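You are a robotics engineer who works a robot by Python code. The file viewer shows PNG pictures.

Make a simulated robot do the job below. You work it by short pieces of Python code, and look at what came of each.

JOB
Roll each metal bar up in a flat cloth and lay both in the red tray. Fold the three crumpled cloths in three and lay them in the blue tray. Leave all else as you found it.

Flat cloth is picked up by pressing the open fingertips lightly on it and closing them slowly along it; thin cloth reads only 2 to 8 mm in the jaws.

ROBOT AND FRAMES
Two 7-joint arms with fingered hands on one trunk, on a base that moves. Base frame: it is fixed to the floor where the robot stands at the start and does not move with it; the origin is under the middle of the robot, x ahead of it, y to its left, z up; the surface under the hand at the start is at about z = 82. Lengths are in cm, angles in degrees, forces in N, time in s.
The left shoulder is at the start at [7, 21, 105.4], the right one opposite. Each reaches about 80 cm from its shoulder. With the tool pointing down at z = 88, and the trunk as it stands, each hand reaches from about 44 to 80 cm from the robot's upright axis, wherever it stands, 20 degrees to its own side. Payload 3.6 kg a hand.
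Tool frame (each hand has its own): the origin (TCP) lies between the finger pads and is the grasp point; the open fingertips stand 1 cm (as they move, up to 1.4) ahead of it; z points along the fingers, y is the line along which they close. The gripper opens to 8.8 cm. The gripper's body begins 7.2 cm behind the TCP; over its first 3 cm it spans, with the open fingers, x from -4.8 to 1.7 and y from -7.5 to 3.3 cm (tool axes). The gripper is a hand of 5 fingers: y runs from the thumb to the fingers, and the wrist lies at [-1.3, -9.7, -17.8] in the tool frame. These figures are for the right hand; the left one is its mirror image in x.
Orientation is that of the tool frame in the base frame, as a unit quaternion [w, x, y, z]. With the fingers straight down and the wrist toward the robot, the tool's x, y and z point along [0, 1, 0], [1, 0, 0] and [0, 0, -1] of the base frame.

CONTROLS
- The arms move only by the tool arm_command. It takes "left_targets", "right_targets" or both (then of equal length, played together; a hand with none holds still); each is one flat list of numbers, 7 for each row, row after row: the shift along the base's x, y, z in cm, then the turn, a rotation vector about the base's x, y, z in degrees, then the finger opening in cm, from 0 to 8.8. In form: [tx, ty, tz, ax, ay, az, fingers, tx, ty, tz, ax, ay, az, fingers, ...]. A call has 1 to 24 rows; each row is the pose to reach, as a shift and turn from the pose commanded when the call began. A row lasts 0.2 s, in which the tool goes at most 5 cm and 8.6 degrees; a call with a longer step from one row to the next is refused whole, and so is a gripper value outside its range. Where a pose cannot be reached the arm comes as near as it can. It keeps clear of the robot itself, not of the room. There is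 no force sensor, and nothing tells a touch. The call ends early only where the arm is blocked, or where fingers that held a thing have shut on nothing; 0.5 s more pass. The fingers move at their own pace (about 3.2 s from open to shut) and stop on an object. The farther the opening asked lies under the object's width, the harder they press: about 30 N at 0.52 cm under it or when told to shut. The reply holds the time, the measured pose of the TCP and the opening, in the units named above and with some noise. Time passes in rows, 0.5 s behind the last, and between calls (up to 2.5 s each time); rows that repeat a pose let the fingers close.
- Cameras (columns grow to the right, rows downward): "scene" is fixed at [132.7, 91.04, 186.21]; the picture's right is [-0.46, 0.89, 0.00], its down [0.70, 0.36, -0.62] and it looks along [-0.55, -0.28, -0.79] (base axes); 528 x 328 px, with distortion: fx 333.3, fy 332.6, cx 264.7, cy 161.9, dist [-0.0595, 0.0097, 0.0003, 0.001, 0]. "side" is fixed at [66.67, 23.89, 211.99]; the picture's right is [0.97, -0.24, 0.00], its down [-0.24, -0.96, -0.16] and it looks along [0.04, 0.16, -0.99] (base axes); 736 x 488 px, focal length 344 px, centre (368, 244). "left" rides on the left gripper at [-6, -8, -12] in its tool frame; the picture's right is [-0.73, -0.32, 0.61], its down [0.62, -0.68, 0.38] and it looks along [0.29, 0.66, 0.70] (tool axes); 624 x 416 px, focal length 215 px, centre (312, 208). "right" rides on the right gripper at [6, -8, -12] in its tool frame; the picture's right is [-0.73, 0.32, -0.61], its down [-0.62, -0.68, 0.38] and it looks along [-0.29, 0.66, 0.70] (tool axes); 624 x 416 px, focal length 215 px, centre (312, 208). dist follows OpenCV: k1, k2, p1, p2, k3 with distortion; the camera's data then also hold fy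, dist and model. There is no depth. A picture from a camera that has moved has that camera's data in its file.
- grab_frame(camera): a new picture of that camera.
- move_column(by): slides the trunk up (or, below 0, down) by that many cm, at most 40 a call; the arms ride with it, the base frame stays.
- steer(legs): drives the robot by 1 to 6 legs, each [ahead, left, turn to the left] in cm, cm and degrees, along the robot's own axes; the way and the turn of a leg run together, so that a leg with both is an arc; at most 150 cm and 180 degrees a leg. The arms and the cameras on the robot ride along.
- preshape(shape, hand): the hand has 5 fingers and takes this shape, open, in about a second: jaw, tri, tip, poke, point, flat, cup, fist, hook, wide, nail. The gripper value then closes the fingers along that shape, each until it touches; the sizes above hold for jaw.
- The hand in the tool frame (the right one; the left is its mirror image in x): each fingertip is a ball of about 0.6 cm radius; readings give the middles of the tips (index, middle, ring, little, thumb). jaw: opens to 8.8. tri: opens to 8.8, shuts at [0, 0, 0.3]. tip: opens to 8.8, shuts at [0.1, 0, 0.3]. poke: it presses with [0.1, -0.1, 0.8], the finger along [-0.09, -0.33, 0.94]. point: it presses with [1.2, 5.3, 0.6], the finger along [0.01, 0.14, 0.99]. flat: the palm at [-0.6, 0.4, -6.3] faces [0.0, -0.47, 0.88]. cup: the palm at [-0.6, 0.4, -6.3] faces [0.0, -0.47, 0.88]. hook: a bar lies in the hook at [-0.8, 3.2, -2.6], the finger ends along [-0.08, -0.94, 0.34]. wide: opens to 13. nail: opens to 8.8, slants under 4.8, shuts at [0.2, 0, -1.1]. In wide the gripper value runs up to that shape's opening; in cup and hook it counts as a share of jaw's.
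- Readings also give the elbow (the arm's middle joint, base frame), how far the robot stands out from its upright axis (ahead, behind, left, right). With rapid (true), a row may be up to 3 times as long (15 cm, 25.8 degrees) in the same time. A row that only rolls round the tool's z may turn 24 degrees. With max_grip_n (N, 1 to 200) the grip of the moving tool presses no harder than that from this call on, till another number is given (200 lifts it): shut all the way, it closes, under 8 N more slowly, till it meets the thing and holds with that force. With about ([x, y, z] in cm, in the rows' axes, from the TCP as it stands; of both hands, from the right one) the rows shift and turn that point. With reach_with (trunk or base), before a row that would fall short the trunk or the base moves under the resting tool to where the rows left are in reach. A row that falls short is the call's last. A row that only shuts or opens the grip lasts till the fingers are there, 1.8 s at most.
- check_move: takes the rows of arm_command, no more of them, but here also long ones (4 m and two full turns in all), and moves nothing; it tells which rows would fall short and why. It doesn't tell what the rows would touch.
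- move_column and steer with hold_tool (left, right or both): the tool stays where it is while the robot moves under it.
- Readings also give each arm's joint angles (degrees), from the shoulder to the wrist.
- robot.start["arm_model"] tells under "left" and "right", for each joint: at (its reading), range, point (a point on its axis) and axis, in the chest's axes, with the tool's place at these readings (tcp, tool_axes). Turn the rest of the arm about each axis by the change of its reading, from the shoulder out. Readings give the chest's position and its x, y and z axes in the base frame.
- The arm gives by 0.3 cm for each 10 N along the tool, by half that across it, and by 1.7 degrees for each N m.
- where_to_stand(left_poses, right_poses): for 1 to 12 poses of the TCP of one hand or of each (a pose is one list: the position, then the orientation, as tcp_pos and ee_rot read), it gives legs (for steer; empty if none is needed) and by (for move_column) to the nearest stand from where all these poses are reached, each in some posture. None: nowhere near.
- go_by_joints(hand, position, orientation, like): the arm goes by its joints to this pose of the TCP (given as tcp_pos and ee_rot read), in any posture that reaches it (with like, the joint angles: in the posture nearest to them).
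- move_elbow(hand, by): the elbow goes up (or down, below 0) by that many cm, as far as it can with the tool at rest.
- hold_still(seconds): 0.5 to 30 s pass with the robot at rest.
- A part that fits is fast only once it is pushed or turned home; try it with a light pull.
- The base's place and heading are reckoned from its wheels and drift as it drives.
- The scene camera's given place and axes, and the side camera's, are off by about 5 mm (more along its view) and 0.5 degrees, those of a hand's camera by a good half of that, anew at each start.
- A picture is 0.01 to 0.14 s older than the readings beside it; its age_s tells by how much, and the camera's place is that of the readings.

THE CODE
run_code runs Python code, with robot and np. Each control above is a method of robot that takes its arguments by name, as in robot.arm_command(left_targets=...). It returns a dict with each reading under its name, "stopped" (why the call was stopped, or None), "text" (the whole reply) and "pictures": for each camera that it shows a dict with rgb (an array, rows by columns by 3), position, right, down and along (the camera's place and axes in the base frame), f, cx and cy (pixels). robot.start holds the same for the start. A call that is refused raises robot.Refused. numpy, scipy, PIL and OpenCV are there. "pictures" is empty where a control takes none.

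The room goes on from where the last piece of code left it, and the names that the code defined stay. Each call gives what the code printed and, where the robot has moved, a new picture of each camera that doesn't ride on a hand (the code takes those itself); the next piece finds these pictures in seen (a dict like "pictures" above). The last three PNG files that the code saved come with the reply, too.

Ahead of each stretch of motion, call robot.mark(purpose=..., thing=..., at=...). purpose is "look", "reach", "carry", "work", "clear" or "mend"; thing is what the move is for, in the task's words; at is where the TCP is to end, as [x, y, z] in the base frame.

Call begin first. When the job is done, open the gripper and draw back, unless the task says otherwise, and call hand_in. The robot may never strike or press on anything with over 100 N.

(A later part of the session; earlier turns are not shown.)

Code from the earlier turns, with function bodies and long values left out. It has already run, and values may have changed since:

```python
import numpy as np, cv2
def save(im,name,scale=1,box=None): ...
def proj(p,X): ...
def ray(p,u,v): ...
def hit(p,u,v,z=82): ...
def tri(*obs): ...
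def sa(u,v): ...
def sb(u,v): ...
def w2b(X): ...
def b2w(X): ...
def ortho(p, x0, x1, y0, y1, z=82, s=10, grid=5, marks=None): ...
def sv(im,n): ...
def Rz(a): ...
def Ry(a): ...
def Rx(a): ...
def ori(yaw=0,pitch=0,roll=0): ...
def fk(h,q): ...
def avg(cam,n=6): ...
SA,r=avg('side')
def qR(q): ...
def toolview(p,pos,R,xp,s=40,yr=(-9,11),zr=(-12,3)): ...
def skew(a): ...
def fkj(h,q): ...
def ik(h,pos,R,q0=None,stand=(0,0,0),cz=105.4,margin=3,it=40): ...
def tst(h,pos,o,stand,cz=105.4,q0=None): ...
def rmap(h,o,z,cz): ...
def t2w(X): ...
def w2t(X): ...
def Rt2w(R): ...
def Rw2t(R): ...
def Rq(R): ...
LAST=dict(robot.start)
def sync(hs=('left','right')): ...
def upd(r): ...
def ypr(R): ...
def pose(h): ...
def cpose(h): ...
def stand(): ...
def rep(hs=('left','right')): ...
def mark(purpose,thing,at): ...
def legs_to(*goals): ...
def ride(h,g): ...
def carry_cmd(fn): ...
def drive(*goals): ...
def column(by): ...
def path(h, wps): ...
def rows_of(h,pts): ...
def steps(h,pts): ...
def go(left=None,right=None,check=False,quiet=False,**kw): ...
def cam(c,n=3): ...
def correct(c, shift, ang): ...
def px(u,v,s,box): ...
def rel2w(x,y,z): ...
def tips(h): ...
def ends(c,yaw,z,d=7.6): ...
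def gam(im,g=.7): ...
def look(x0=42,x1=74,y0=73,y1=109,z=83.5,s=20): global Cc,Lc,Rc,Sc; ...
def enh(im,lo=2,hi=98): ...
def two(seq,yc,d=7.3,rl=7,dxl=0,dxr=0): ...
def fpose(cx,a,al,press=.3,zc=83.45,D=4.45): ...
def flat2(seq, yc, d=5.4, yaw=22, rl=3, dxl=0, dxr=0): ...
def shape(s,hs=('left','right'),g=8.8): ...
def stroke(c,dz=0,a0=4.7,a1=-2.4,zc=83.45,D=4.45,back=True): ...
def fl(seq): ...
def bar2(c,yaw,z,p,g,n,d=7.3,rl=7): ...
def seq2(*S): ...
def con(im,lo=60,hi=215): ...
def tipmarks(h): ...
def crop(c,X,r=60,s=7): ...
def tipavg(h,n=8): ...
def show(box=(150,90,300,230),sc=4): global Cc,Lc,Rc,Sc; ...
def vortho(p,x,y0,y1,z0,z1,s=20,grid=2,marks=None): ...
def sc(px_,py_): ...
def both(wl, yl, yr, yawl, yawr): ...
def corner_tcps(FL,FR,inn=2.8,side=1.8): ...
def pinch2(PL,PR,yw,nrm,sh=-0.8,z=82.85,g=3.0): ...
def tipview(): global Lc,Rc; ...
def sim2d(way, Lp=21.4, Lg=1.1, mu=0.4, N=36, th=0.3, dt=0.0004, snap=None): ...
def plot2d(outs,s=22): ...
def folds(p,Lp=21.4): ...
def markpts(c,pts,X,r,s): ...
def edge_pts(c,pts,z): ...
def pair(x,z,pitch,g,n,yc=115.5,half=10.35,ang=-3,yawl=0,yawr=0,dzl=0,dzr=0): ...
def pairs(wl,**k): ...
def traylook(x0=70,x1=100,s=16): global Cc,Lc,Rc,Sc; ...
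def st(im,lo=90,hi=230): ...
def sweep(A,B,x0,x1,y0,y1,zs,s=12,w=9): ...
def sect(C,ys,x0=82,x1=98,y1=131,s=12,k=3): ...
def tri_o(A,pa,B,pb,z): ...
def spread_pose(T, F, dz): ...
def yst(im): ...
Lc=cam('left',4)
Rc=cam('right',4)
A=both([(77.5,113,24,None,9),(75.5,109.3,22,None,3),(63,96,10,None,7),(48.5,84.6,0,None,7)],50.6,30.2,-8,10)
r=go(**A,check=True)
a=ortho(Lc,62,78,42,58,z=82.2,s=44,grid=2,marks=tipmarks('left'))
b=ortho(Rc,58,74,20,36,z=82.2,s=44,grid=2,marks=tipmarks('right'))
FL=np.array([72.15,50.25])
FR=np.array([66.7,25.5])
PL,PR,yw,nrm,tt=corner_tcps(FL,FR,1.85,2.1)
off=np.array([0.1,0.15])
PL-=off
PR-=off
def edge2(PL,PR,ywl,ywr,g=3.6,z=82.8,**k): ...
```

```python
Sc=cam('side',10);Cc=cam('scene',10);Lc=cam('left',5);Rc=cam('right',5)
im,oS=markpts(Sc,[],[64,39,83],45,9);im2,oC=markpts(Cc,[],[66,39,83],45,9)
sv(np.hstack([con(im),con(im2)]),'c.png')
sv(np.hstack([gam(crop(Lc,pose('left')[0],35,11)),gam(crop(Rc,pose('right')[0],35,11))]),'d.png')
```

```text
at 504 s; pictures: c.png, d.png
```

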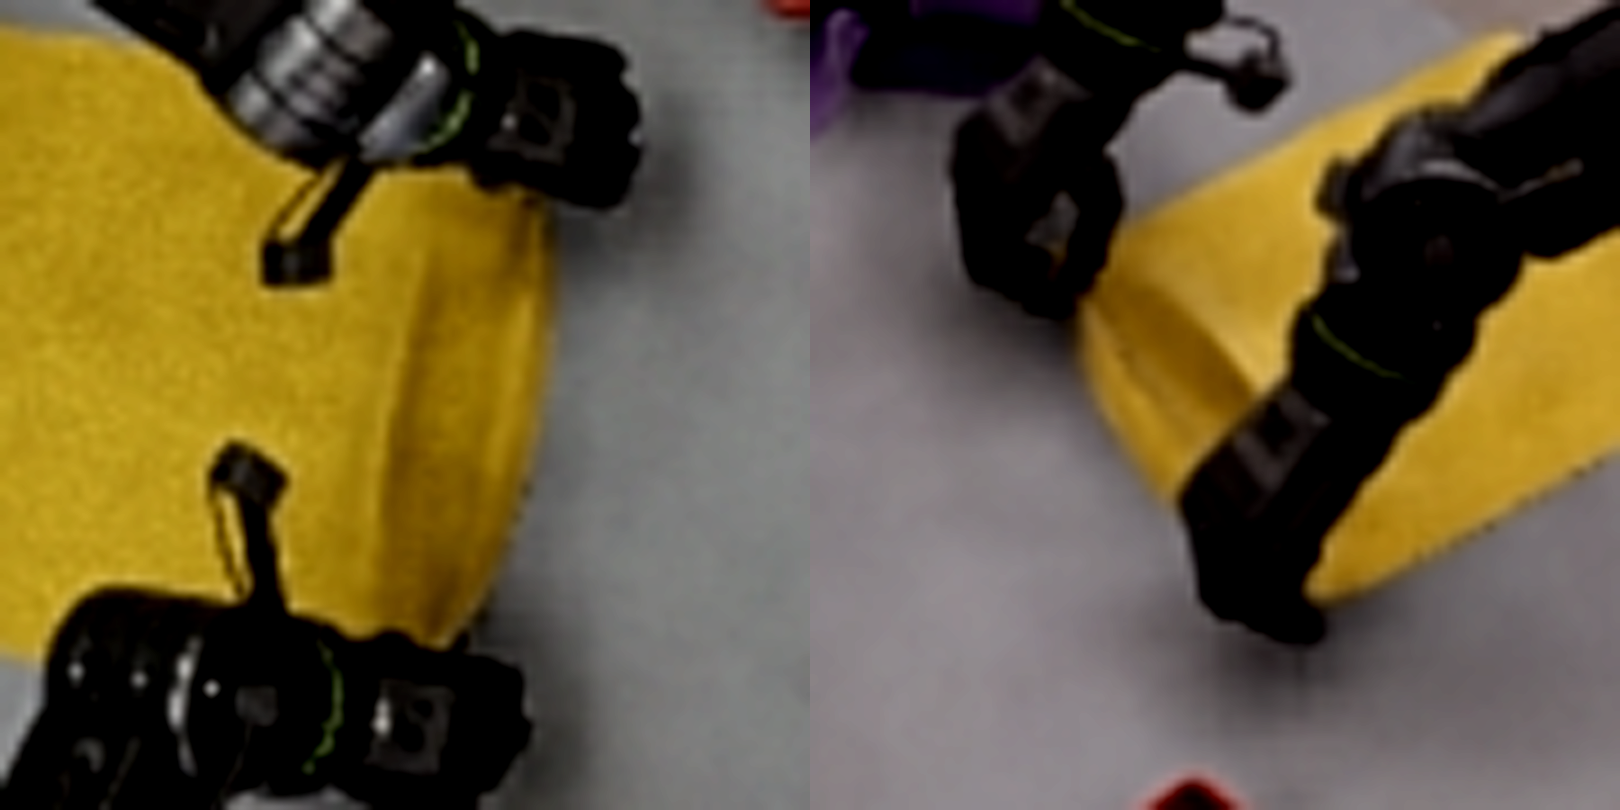

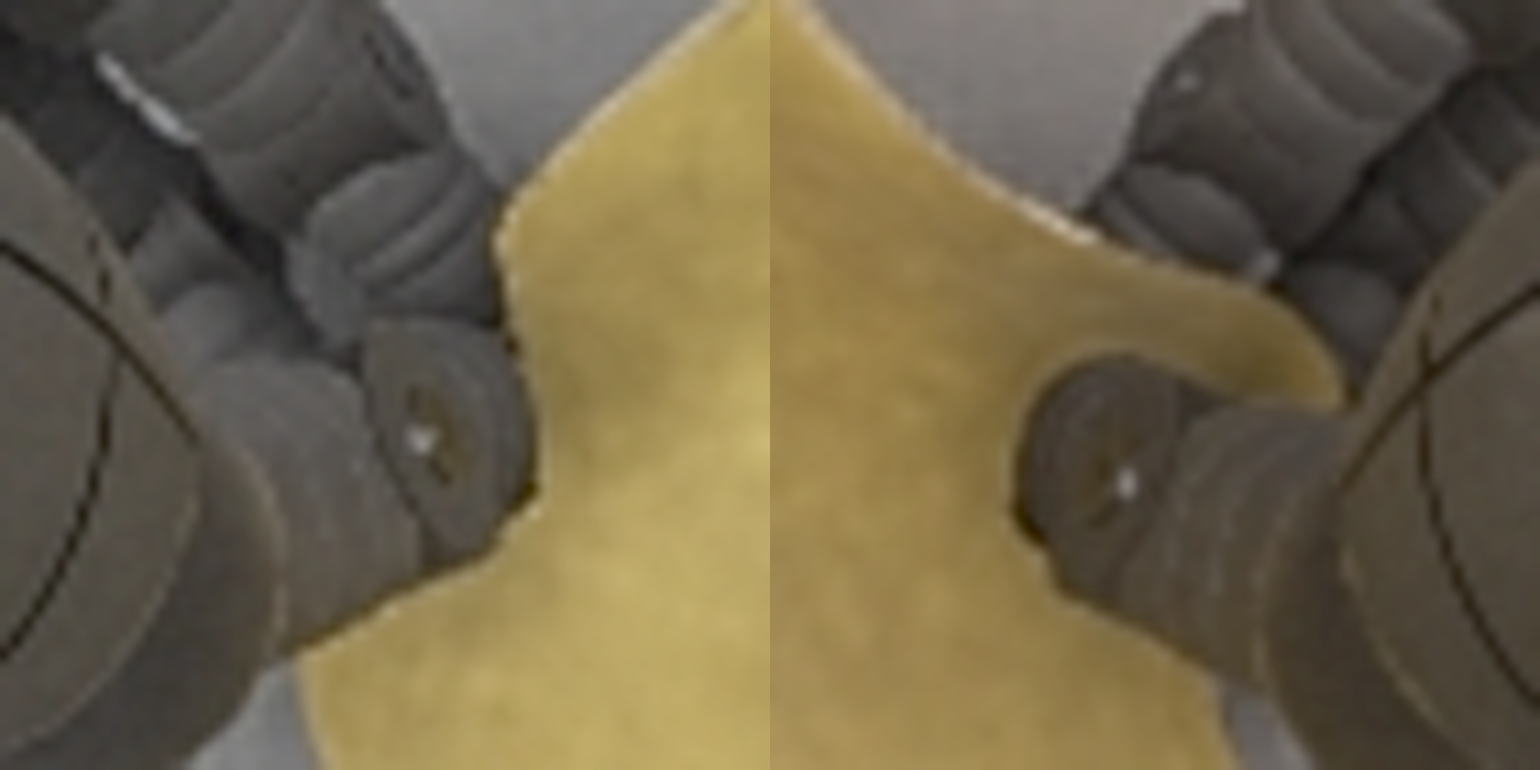

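```python
mark('carry','yellow cloth to the blue tray',[78,125,113])
go(left=[((68.6,48.7,88),(-10,3),None,4)],right=[((64.3,28.1,88),(-12,3),None,4)])
print(LAST['left_fingertips'],LAST['right_fingertips']);tipview()
Cc=cam('scene',6);Sc=cam('side',6)
sv(np.hstack([con(crop(Sc,[64,39,85],45,9)),con(crop(Cc,[66,39,85],45,9))]),'c.png')
```

```text
left [68.78 48.88 87.85] [-10.    2.7  -0. ] g 0.04 dev [ 0.18  0.18 -0.15] q [  97   45 -112   83   71  -39   42]
right [64.46 28.29 87.91] [-12.2   2.9   0.1] g 0.79 dev [ 0.16  0.19 -0.09] q [  98    4 -114   77   61  -68   97]
t 505.7 stand [ 3.5 25.4 -0.4] cz 111.74 stopped None
[[-0.55, 0.64, 0.41], [0.92, 0.31, 0.2], [2.21, 0.02, 0.1], [3.68, 0.19, -1.12], [0.01, -0.17, 0.1]] [[0.48, 0.79, 0.17], [-1.04, 0.84, 0.25], [-2.3, 0.57, 0.08], [-3.6, 0.61, -1.08], [0.1, -0.42, 0.04]]
at 506 s; pictures: scene, side, d.png, b.png, c.png
```

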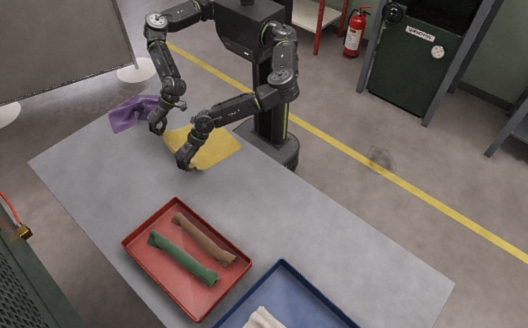

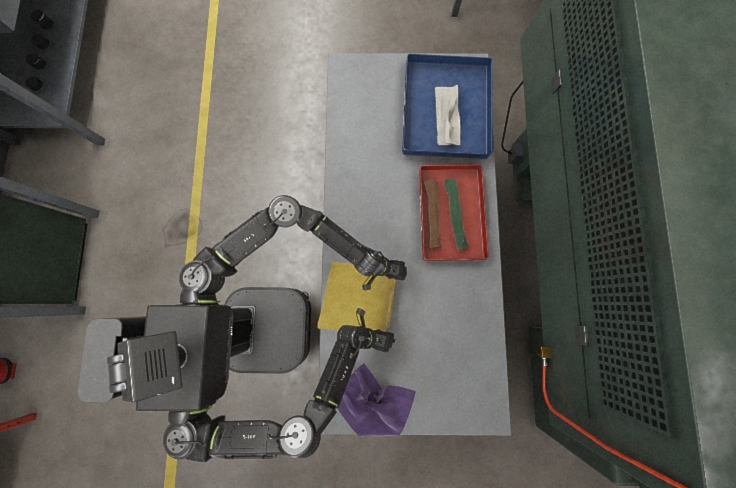

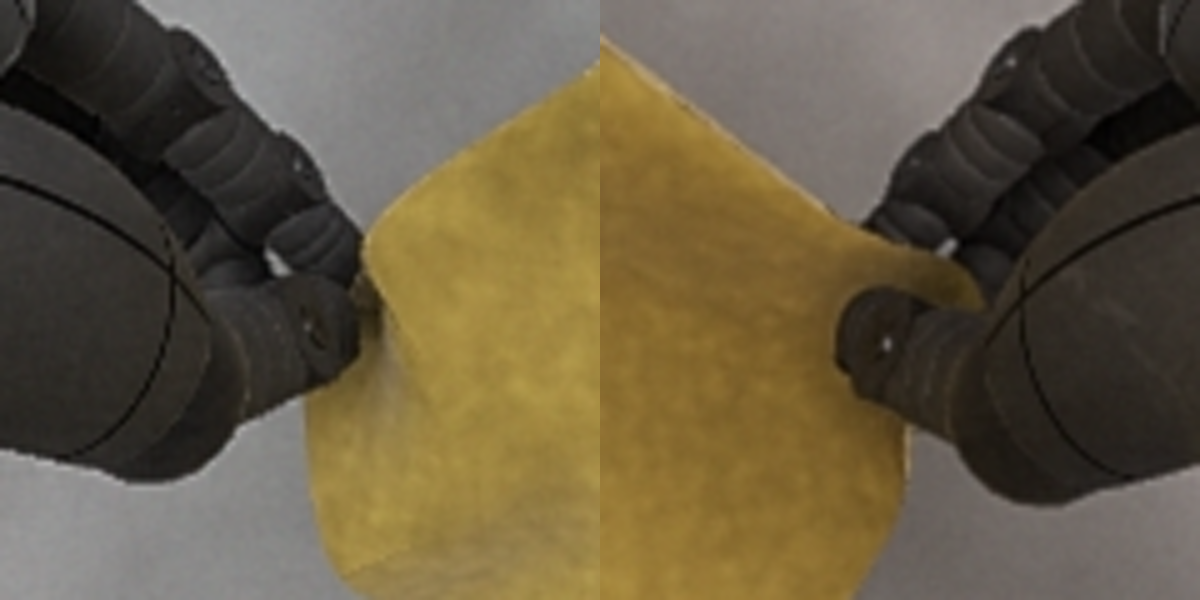

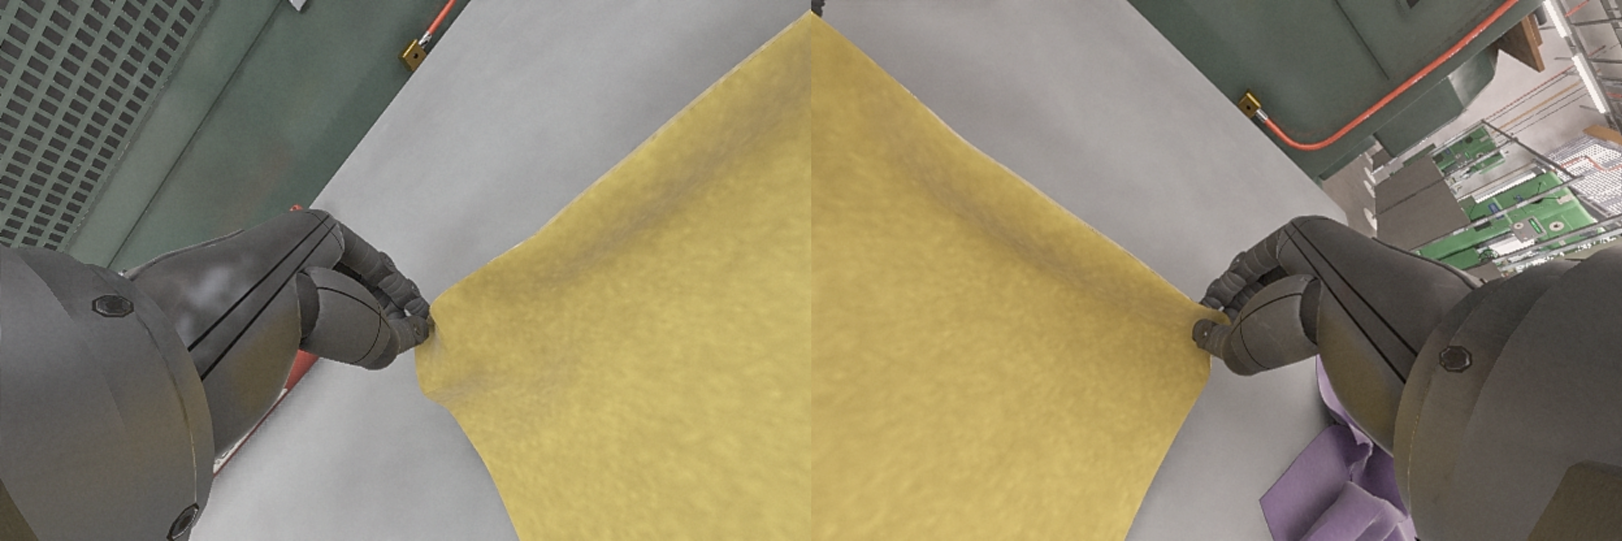

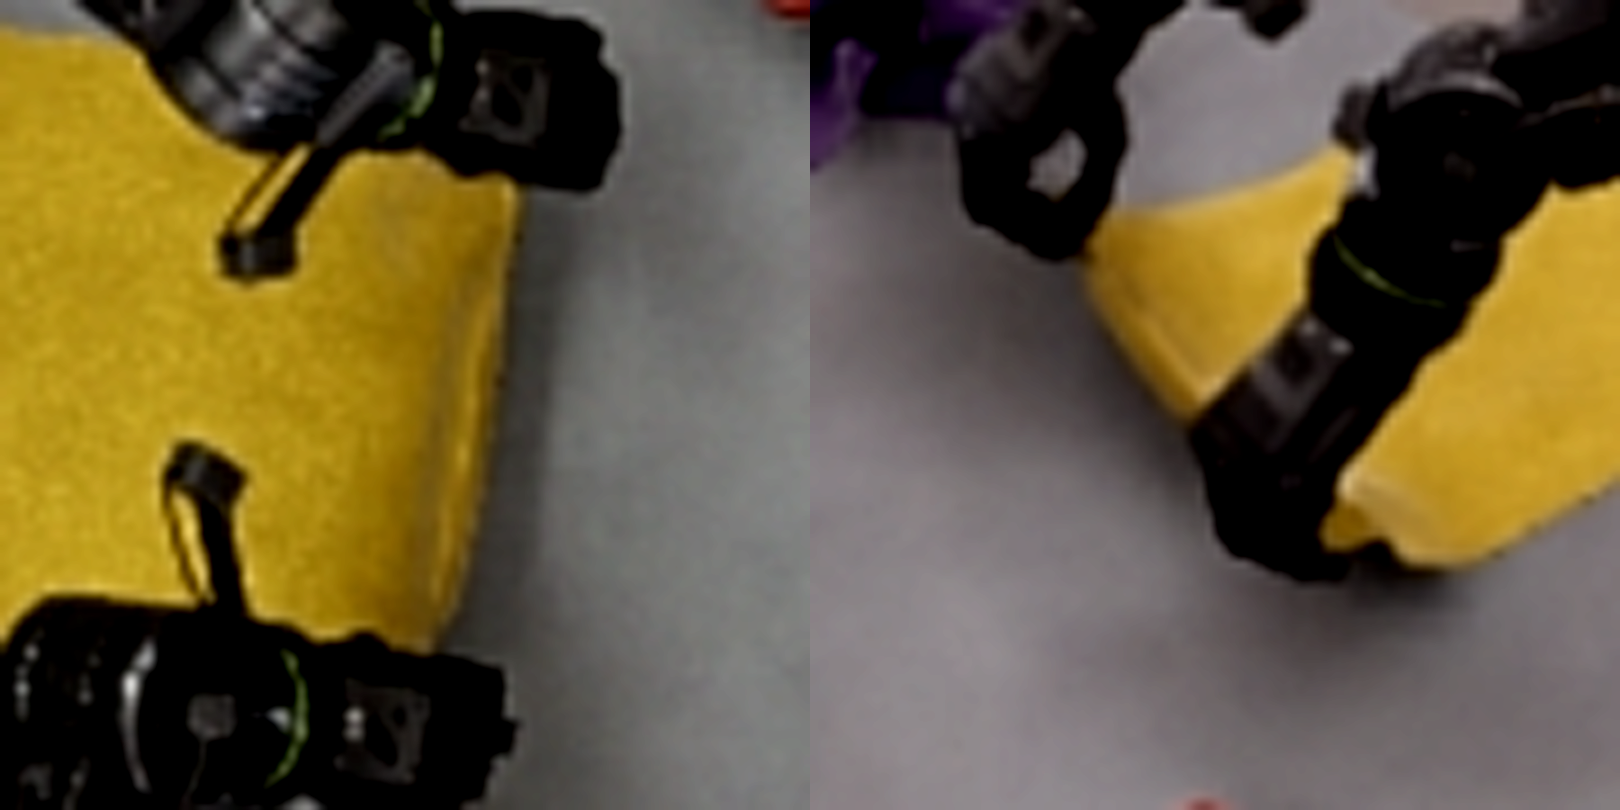

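```python
mark('mend','yellow cloth, left far corner',[69.5,48,83])
try: go(left=[((69.6,48.5,83.6),(-11,1.5),None,4),((69.5,48.2,85.2),None,3.4,6)],right=[((65.2,27.9,83.3),(-13,1.5),None,4)])
except RuntimeError as e: print(e)
Lc=cam('left',4);Cc=cam('scene',6);Rc=cam('right',4)
a=ortho(Lc,62,78,40,56,z=82.2,s=44,grid=2,marks=tipmarks('left'))
sv(np.hstack([con(a),cv2.resize(gam(crop(Lc,pose('left')[0]+[0,-1,-2],60,6)),(704,704))]),'a.png')
sv(np.hstack([con(crop(Cc,[66,44,83],30,12)),gam(crop(Rc,[69,47,83],60,6))]),'c.png')
```

```text
left [69.65 48.33 85.1 ] [-10.9   1.8   0.1] g 3.29 dev [ 0.15  0.13 -0.1 ] q [  94   42 -113   77   73  -36   39]
right [65.33 28.03 83.22] [-12.6   1.8   0.1] g 0.79 dev [ 0.13  0.13 -0.08] q [  93    2 -116   70   59  -64   97]
t 508.9 stand [ 3.5 25.4 -0.4] cz 111.63 stopped None
at 509 s; pictures: scene, side, a.png, c.png
```

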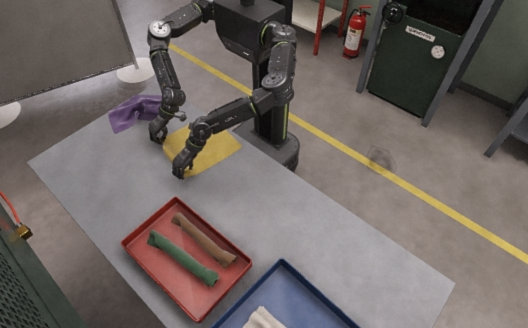

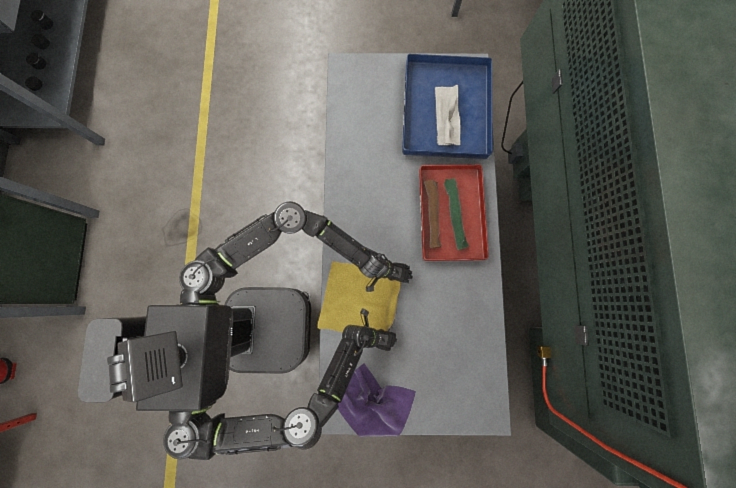

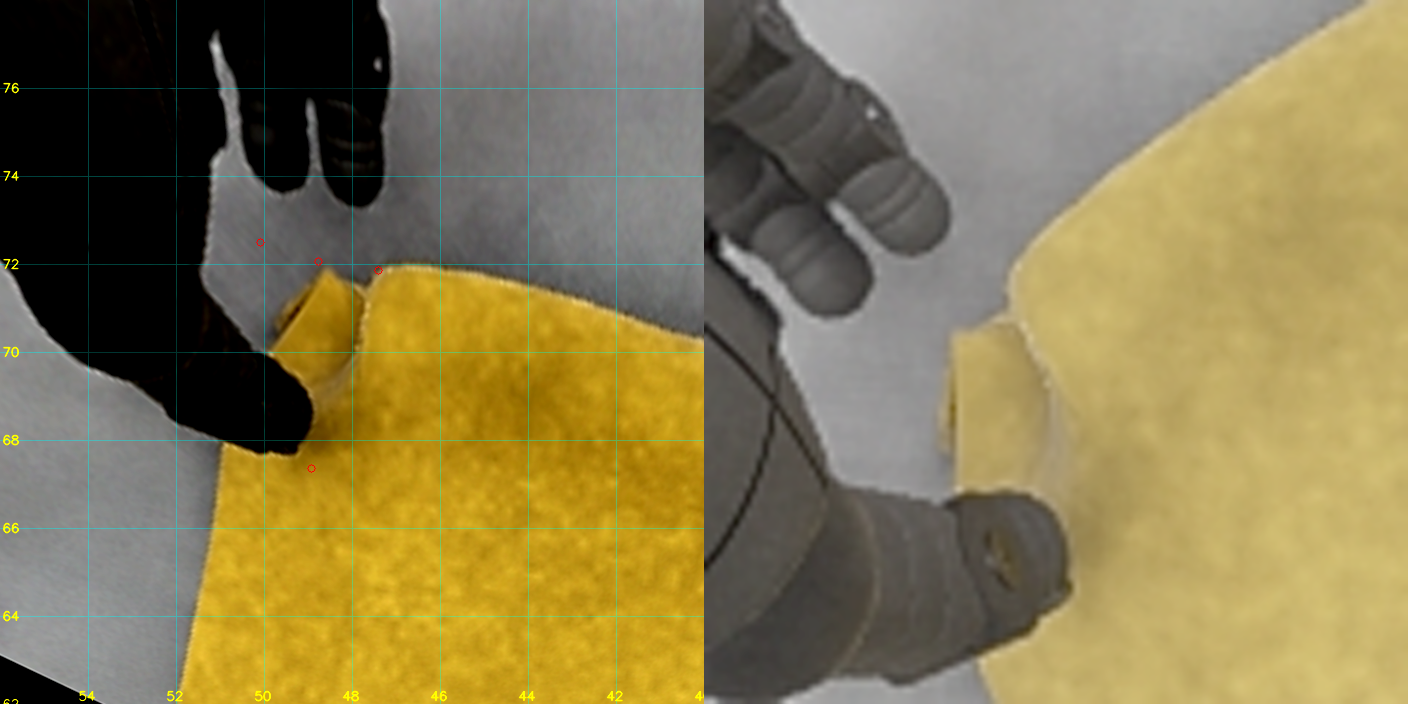

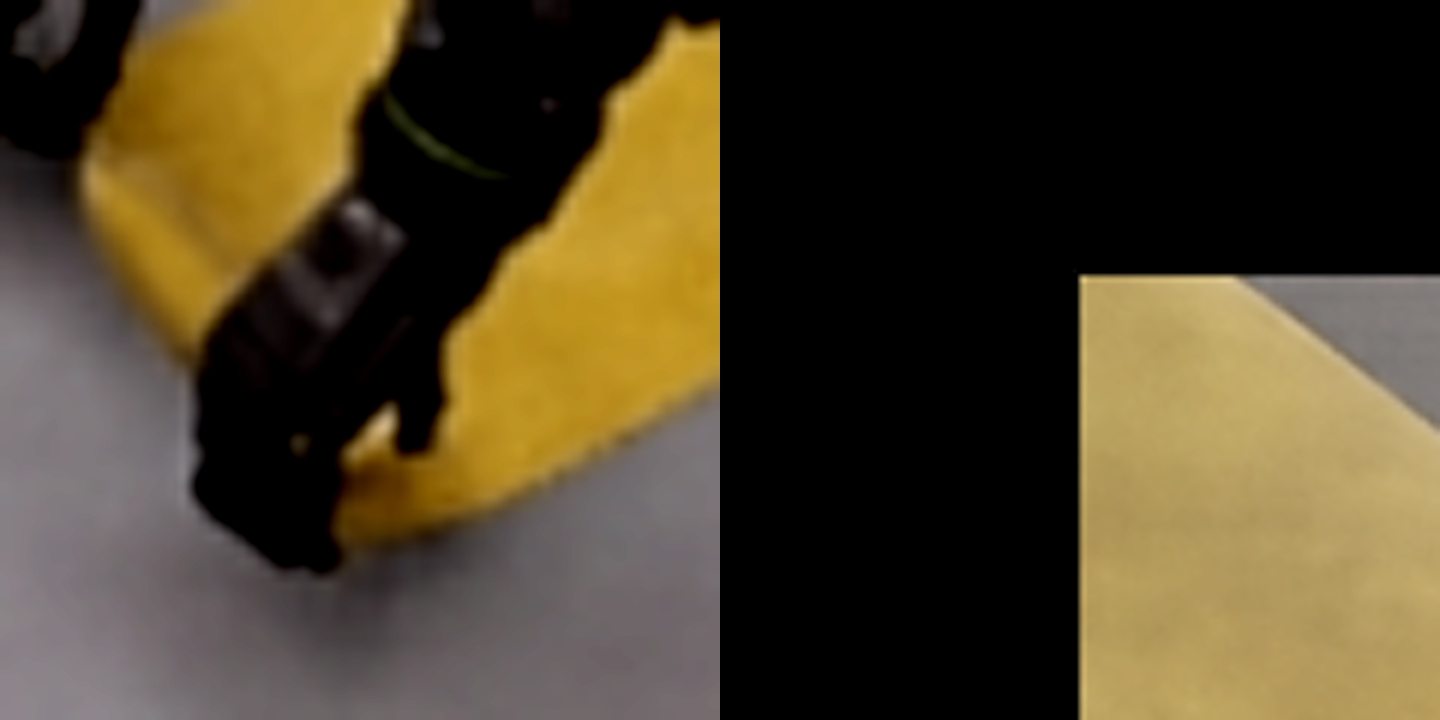

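```python
go(left=[((69.75,47.6,83.9),(-11,1),3.3,2),((69.75,47.6,82.85),None,None,2),((69.75,47.6,82.85),None,0,11),(None,None,0,1)],max_grip_n=10)
print(LAST['left_fingertips'],LAST['right_fingertips']);tipview()
```

```text
left [69.96 47.71 82.95] [-10.9   1.1  -0.3] g 0.9 dev [0.21 0.11 0.1 ] q [  91   39 -113   74   73  -35   39]
right [65.29 28.03 83.27] [-12.6   1.8   0.1] g 0.79 dev [ 0.09  0.13 -0.03] q [  93    2 -116   70   60  -64   96]
t 514.6 stand [ 3.5 25.4 -0.4] cz 111.64 stopped None
[[-0.46, 1.1, 0.29], [0.91, 0.88, 0.16], [2.29, 0.73, -0.02], [3.58, 0.82, -1.06], [-0.11, -0.25, 0.01]] [[0.48, 0.79, 0.17], [-1.04, 0.84, 0.25], [-2.3, 0.57, 0.08], [-3.6, 0.61, -1.08], [0.1, -0.42, 0.04]]
at 515 s; pictures: scene, side, d.png, b.png
```

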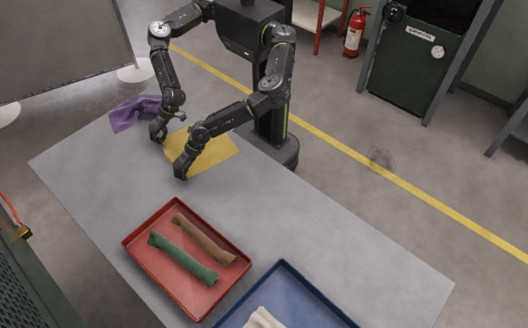

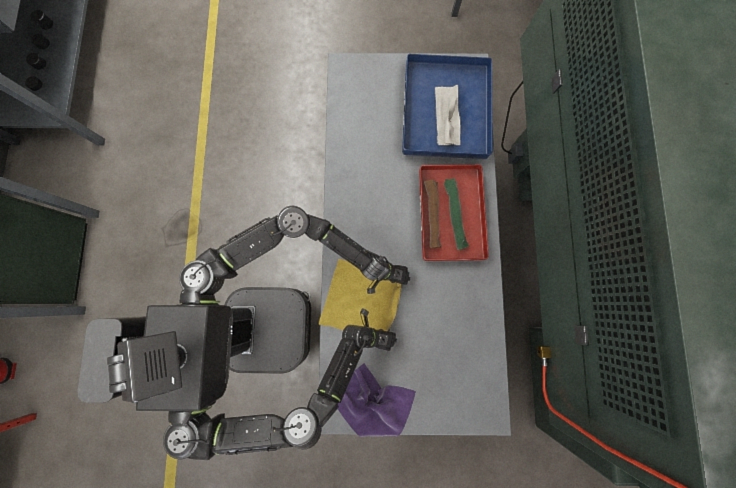

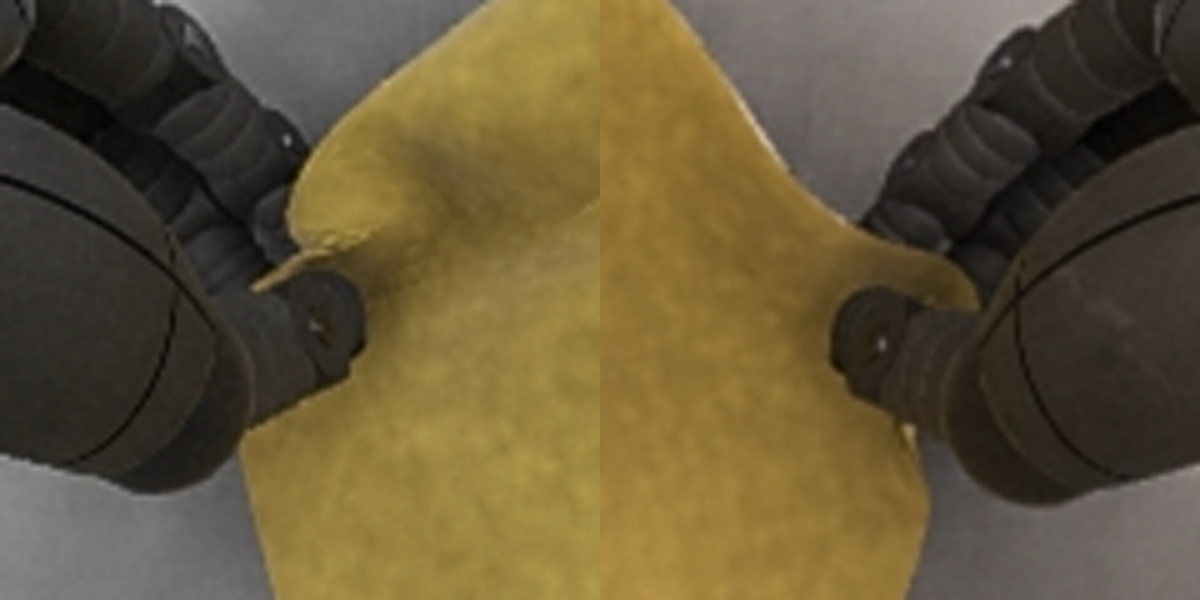

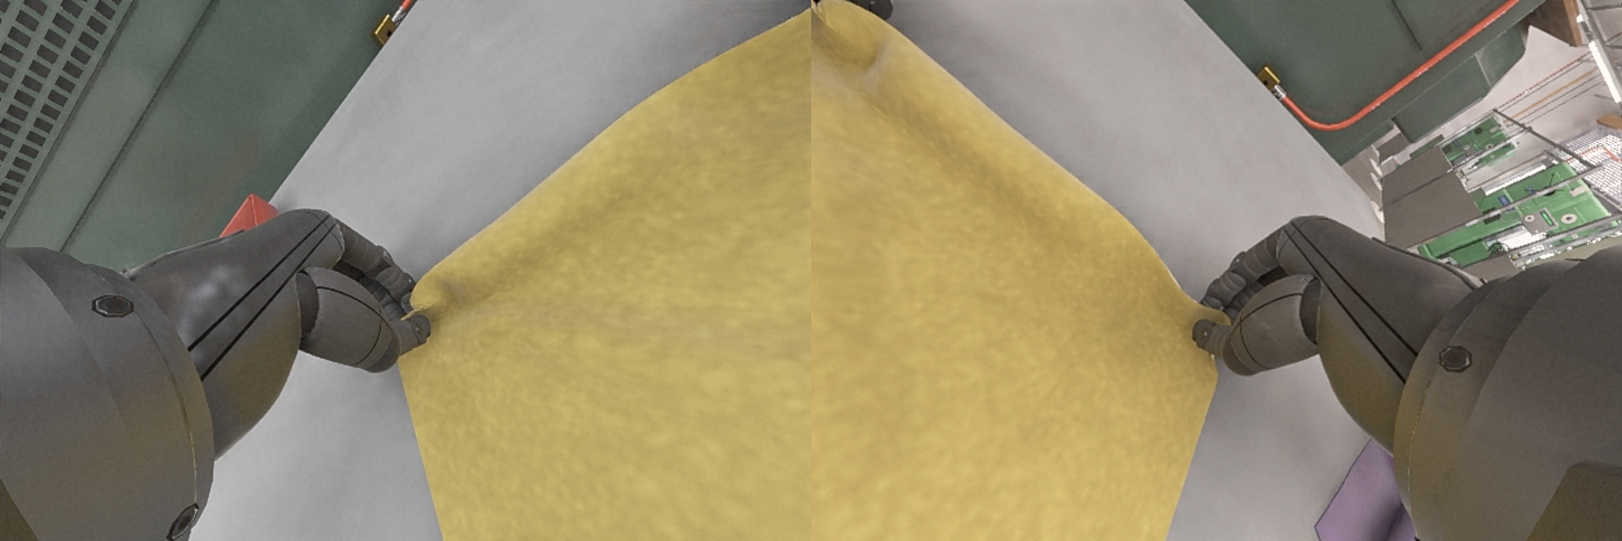

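```python
mark('carry','yellow cloth to the blue tray',[78,125,114])
go(left=[((68.5,47.8,87.5),(-9,3),None,3),((61,47.2,114.5),(-2,10),None,12)],right=[((64.5,28.0,87.5),(-11,3),None,3),((60.6,27.0,114.5),(-1,10),None,12)])
for i in range(14): robot.grab_frame(camera='scene')
show()
save(np.hstack([yst(Lc['rgb'])[0:416,290:624],yst(Rc['rgb'])[0:416,0:334]]),'b.png',2.4)
im,oC=markpts(Cc,[],[61,37,101],55,8);sv(con(im),'c.png');print(oC)
```

```text
left [ 61.19  47.38 114.43] [-1.9  9.9 -0.2] g 0.84 dev [ 0.19  0.18 -0.07] q [ 126   52 -103  101   79  -69   50]
right [ 60.7   27.19 114.43] [-1.  10.  -0.2] g 0.75 dev [ 0.1   0.19 -0.07] q [ 129   12 -107   87   83  -71   77]
t 518.9 stand [ 3.5 25.4 -0.4] cz 111.78 stopped None
(np.float64(121.0), np.float64(59.0))
at 522 s; pictures: scene, side, b.png, c.png
```

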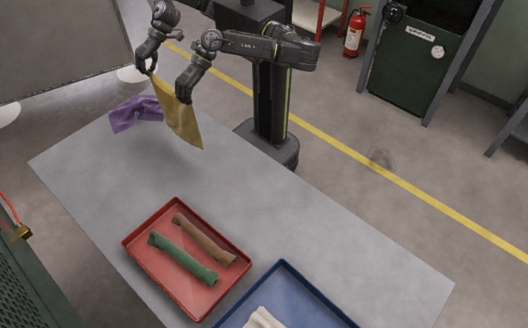

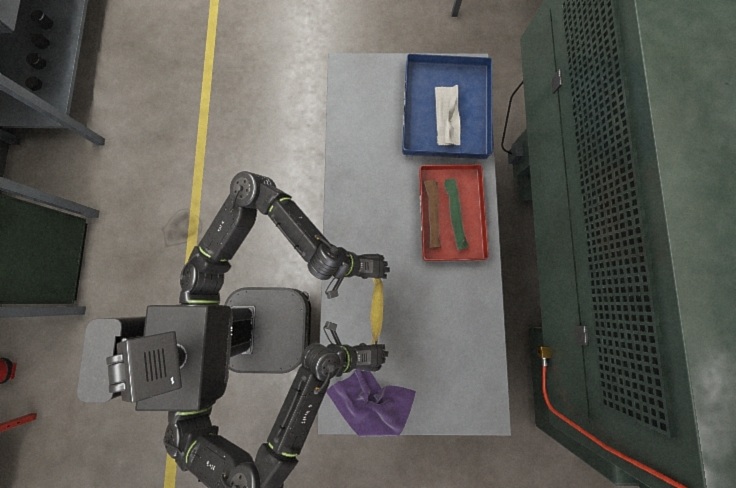

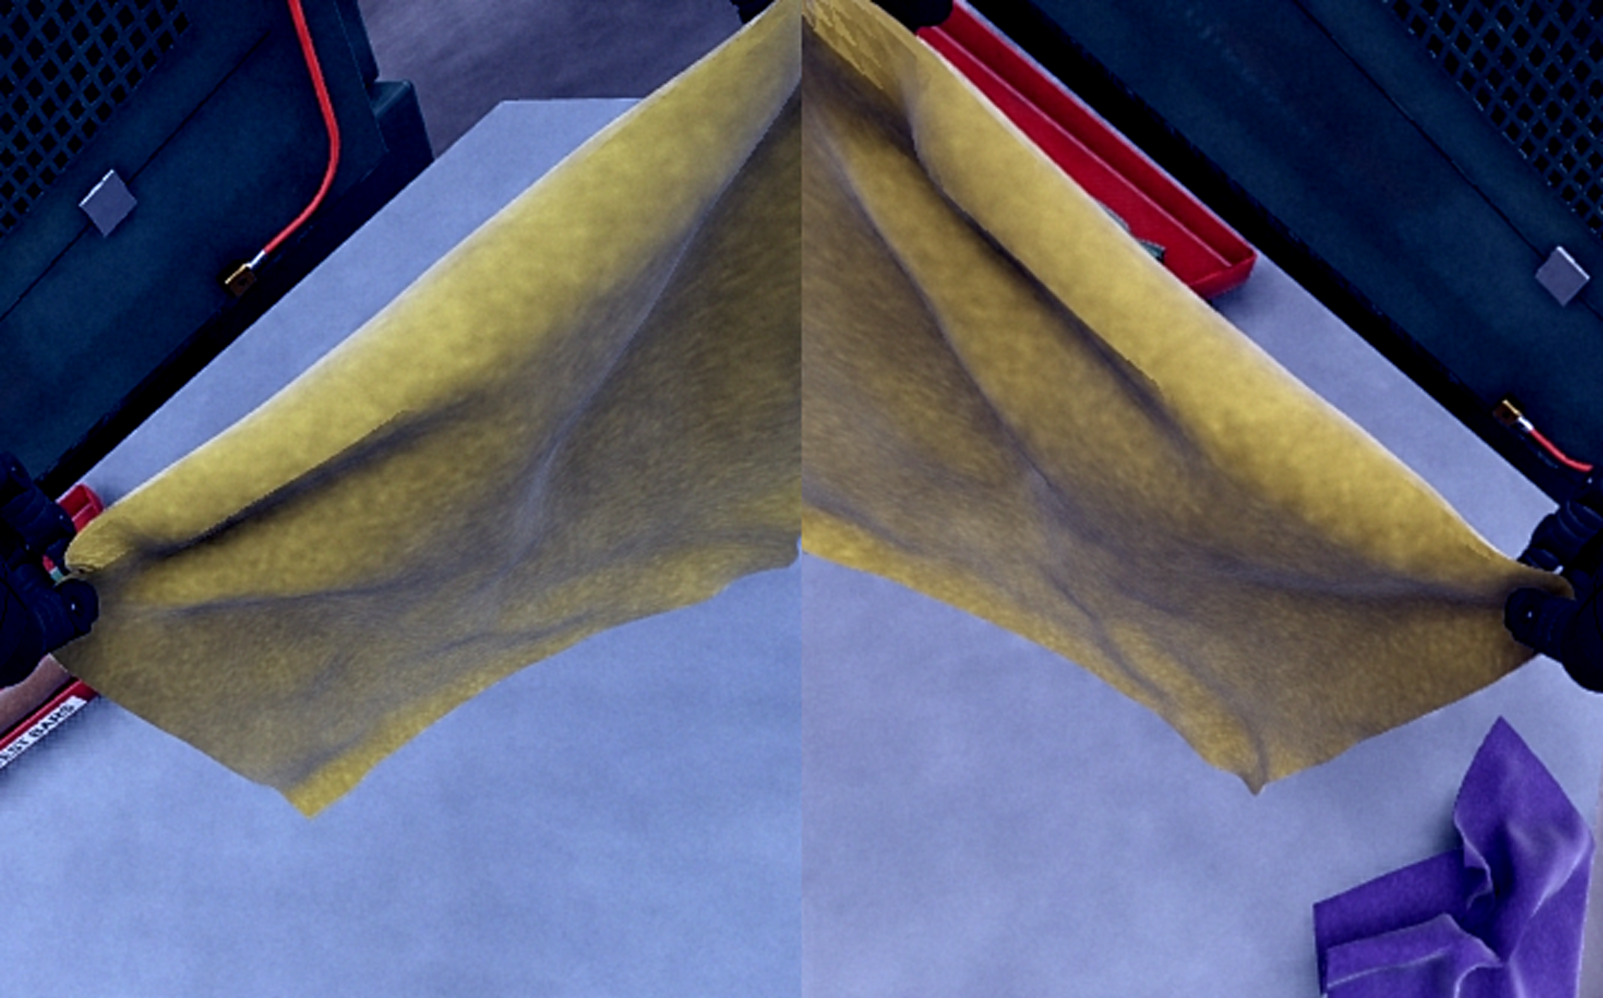

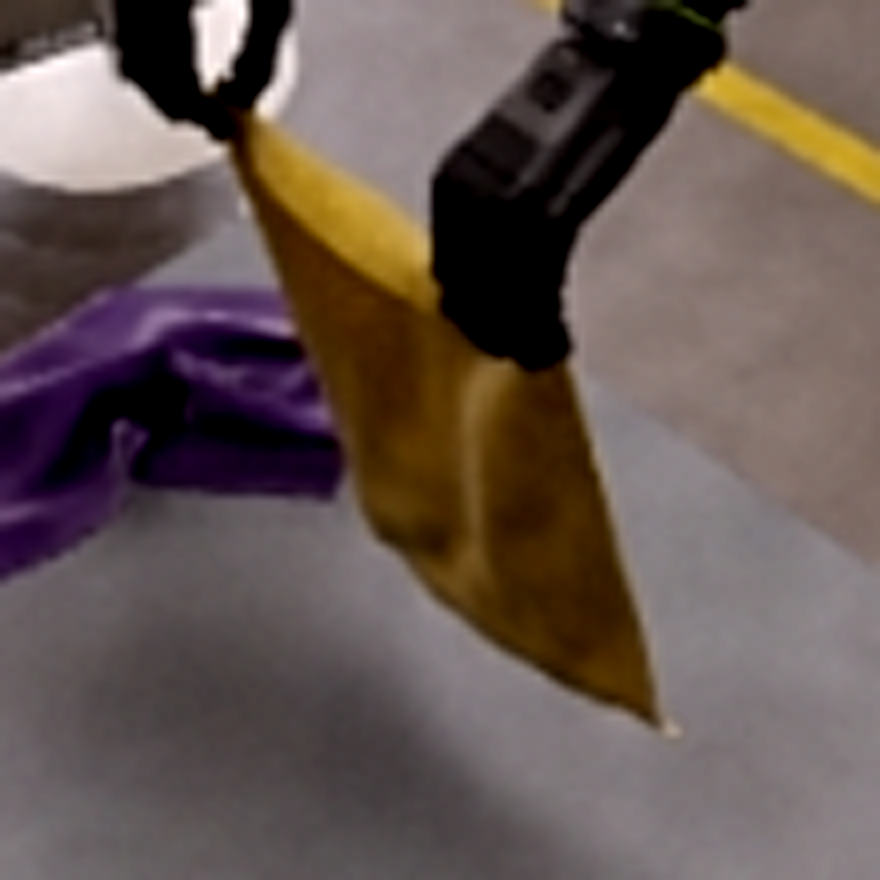

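```python
Lp=lambda a,b:(Lc,290+a/2.4-.3,b/2.4-.3);Rp=lambda a,b:(Rc,(a-802)/2.4-.3,b/2.4-.3);Cp=lambda a,b:(Cc,oC[0]+a/8-.44,oC[1]+b/8-.44)
for nm,o in dict(lb=(Lp(310,820),Cp(684,736)),lb2=(Lp(277,790),Cp(662,722)),rb=(Rp(1257,795),Cp(372,533)),rb2=(Rp(1257,795),Lp(795,565))).items():
    X,e=tri(*o);print(nm,b2w(X).round(1),e)
eL=[(310,820),(370,772),(490,690),(610,628),(720,595),(792,566)];eR=[(805,556),(900,580),(1030,638),(1160,712),(1215,762),(1257,795)]
for z in(87,89,91):
    print(z,[b2w(hit(*Lp(*p),z))[:2].round(1).tolist() for p in eL]);print('  ',[b2w(hit(*Rp(*p),z))[:2].round(1).tolist() for p in eR])
    print('  ',[b2w(hit(*Cp(*p),z))[:2].round(1).tolist() for p in((684,736),(600,702),(500,647),(430,595),(372,533))])
```

```text
lb [59.9 50.5 89.8] [0.19, 0.19]
lb2 [61.2 50.8 92.1] [0.1, 0.1]
rb [60.1 25.8 86.9] [0.17, 0.17]
rb2 [59.1 26.5 90.3] [0.06, 0.06]
87 [[60.4, 51.3], [61.0, 46.7], [61.6, 38.6], [61.3, 32.2], [60.2, 28.0], [59.9, 25.2]]
   [[60.6, 49.8], [61.5, 46.7], [61.8, 40.7], [61.5, 33.2], [60.5, 29.0], [60.0, 25.9]]
   [[58.7, 48.4], [60.0, 43.6], [61.0, 37.0], [61.1, 31.5], [60.3, 25.7]]
89 [[59.9, 50.8], [60.5, 46.4], [61.0, 38.8], [60.7, 32.7], [59.7, 28.7], [59.4, 26.1]]
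   [[60.1, 48.9], [60.9, 46.0], [61.2, 40.4], [60.9, 33.2], [60.0, 29.3], [59.5, 26.3]]
   [[59.7, 49.8], [61.0, 45.2], [61.9, 38.7], [62.0, 33.3], [61.2, 27.7]]
91 [[59.5, 50.3], [60.0, 46.2], [60.5, 38.9], [60.2, 33.2], [59.3, 29.4], [58.9, 27.0]]
   [[59.6, 48.0], [60.3, 45.3], [60.6, 40.0], [60.4, 33.2], [59.5, 29.5], [59.0, 26.7]]
   [[60.6, 51.3], [61.9, 46.7], [62.8, 40.4], [62.9, 35.2], [62.1, 29.6]]
at 522 s; pictures: none, as the robot has not moved
```

```python
drive((21.5,102.5,-1));sync()
for i in range(8): robot.grab_frame(camera='scene')
show()
sv(np.hstack([ortho(c,68,100,80,142,z=86,s=8.5,grid=4) for c in(Sc,Lc,Rc)]),'a.png')
```

```text
[[17.1, 77.3, -0.6]]
left [ 78.74 126.97 114.42] [-1.8  9.9 -0.2] g 0.84 dev [ 0.19  0.18 -0.07] q [ 126   52 -103  101   79  -69   51]
right [ 78.26 106.75 114.49] [-0.9  9.9 -0.3] g 0.75 dev [ 0.1   0.19 -0.07] q [ 130   13 -107   87   83  -72   77]
t 525.9 stand [ 20.7 104.6  -0.2] cz 111.78 stopped None
at 527 s; pictures: scene, side, b.png, c.png, a.png
```

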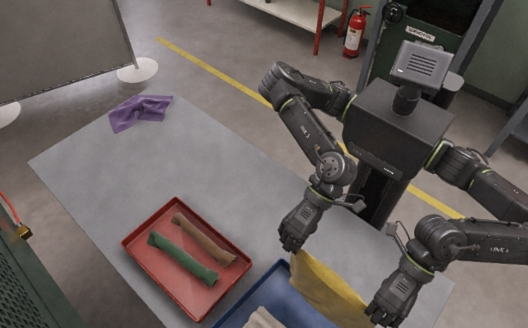

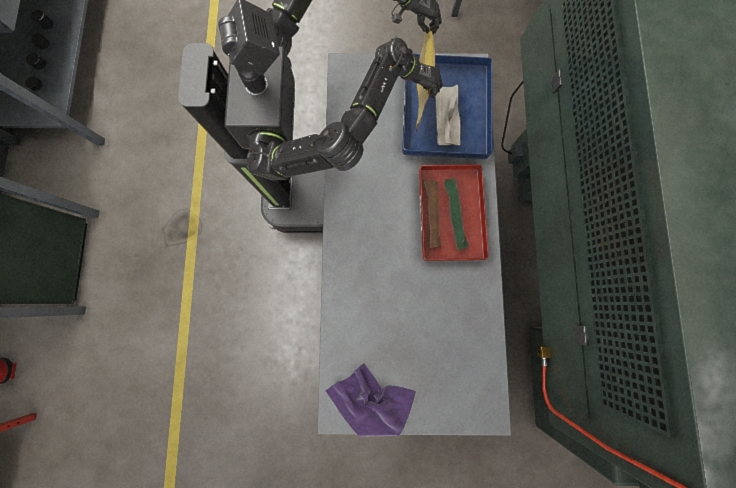

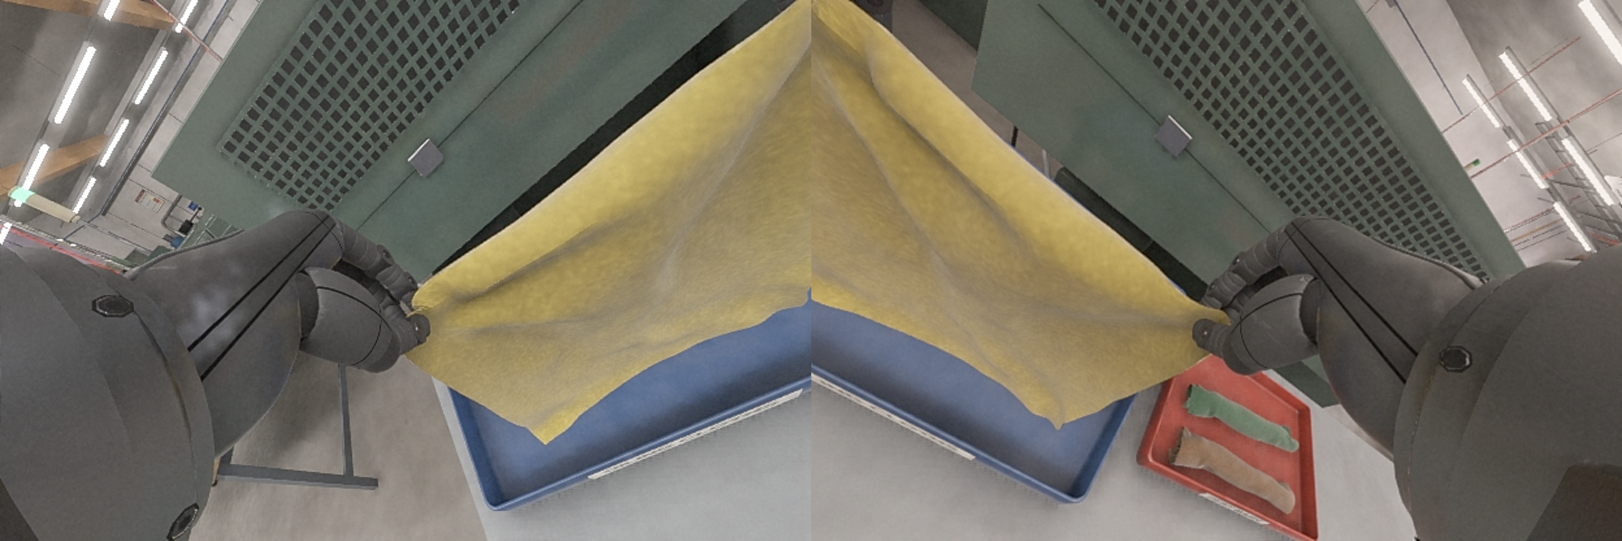

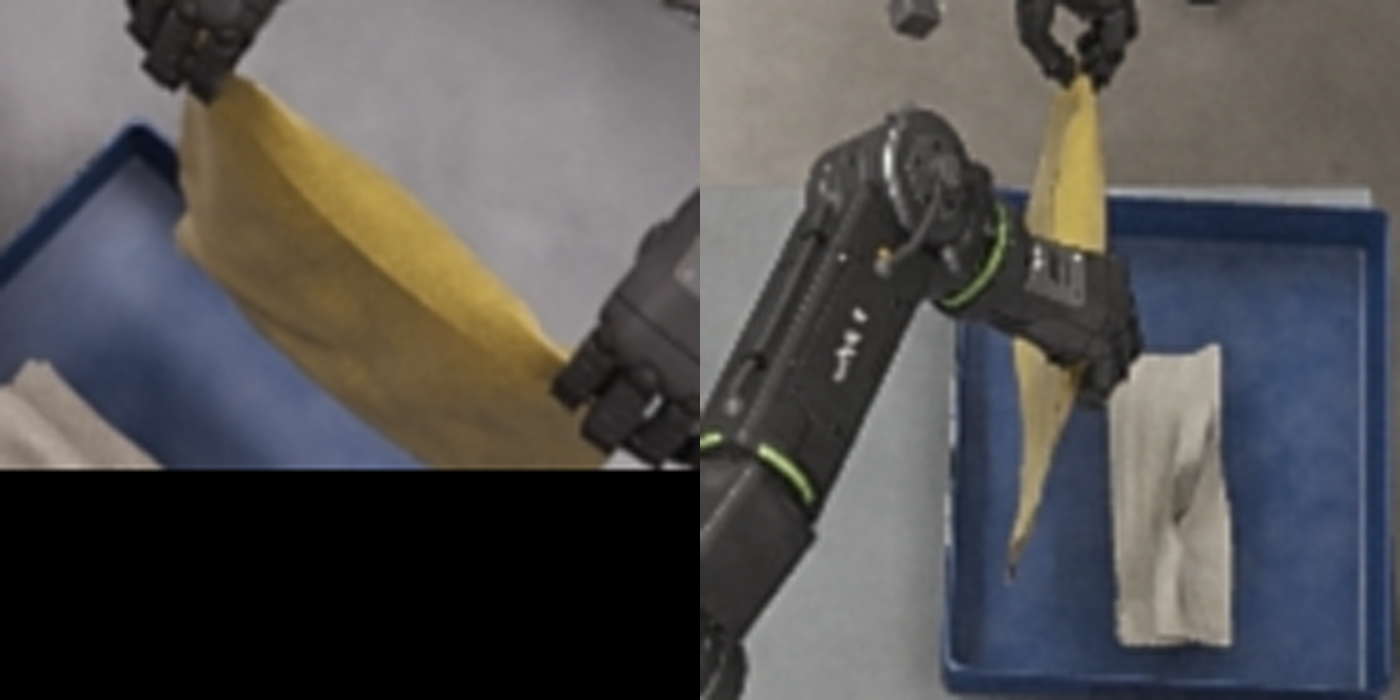

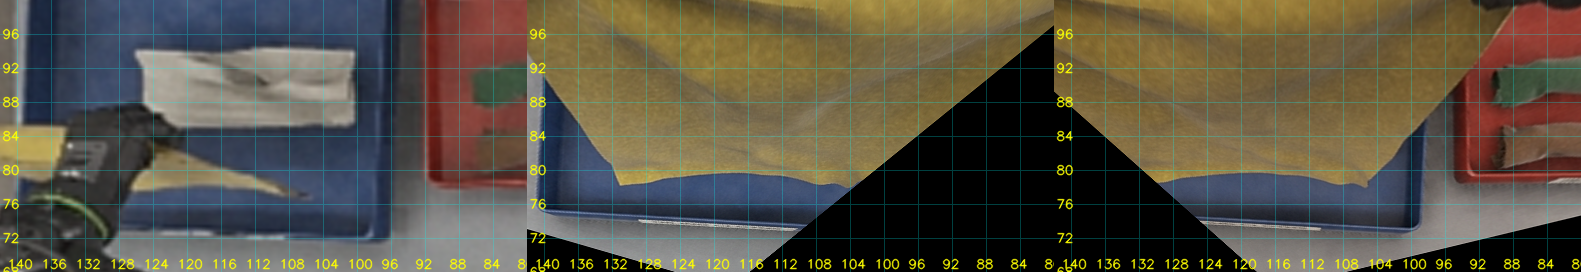

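```python
Cc=cam('scene',5);Sc=cam('side',5)
sv(np.vstack([np.hstack([con(ortho(c,68,84,86,106,z=86.5,s=24,grid=2)) for c in(Sc,Cc,Rc)]),np.hstack([con(ortho(c,68,84,126,146,z=86.5,s=24,grid=2)) for c in(Sc,SA,Lc)])]),'a.png')
```

```text
at 527 s; pictures: a.png
```

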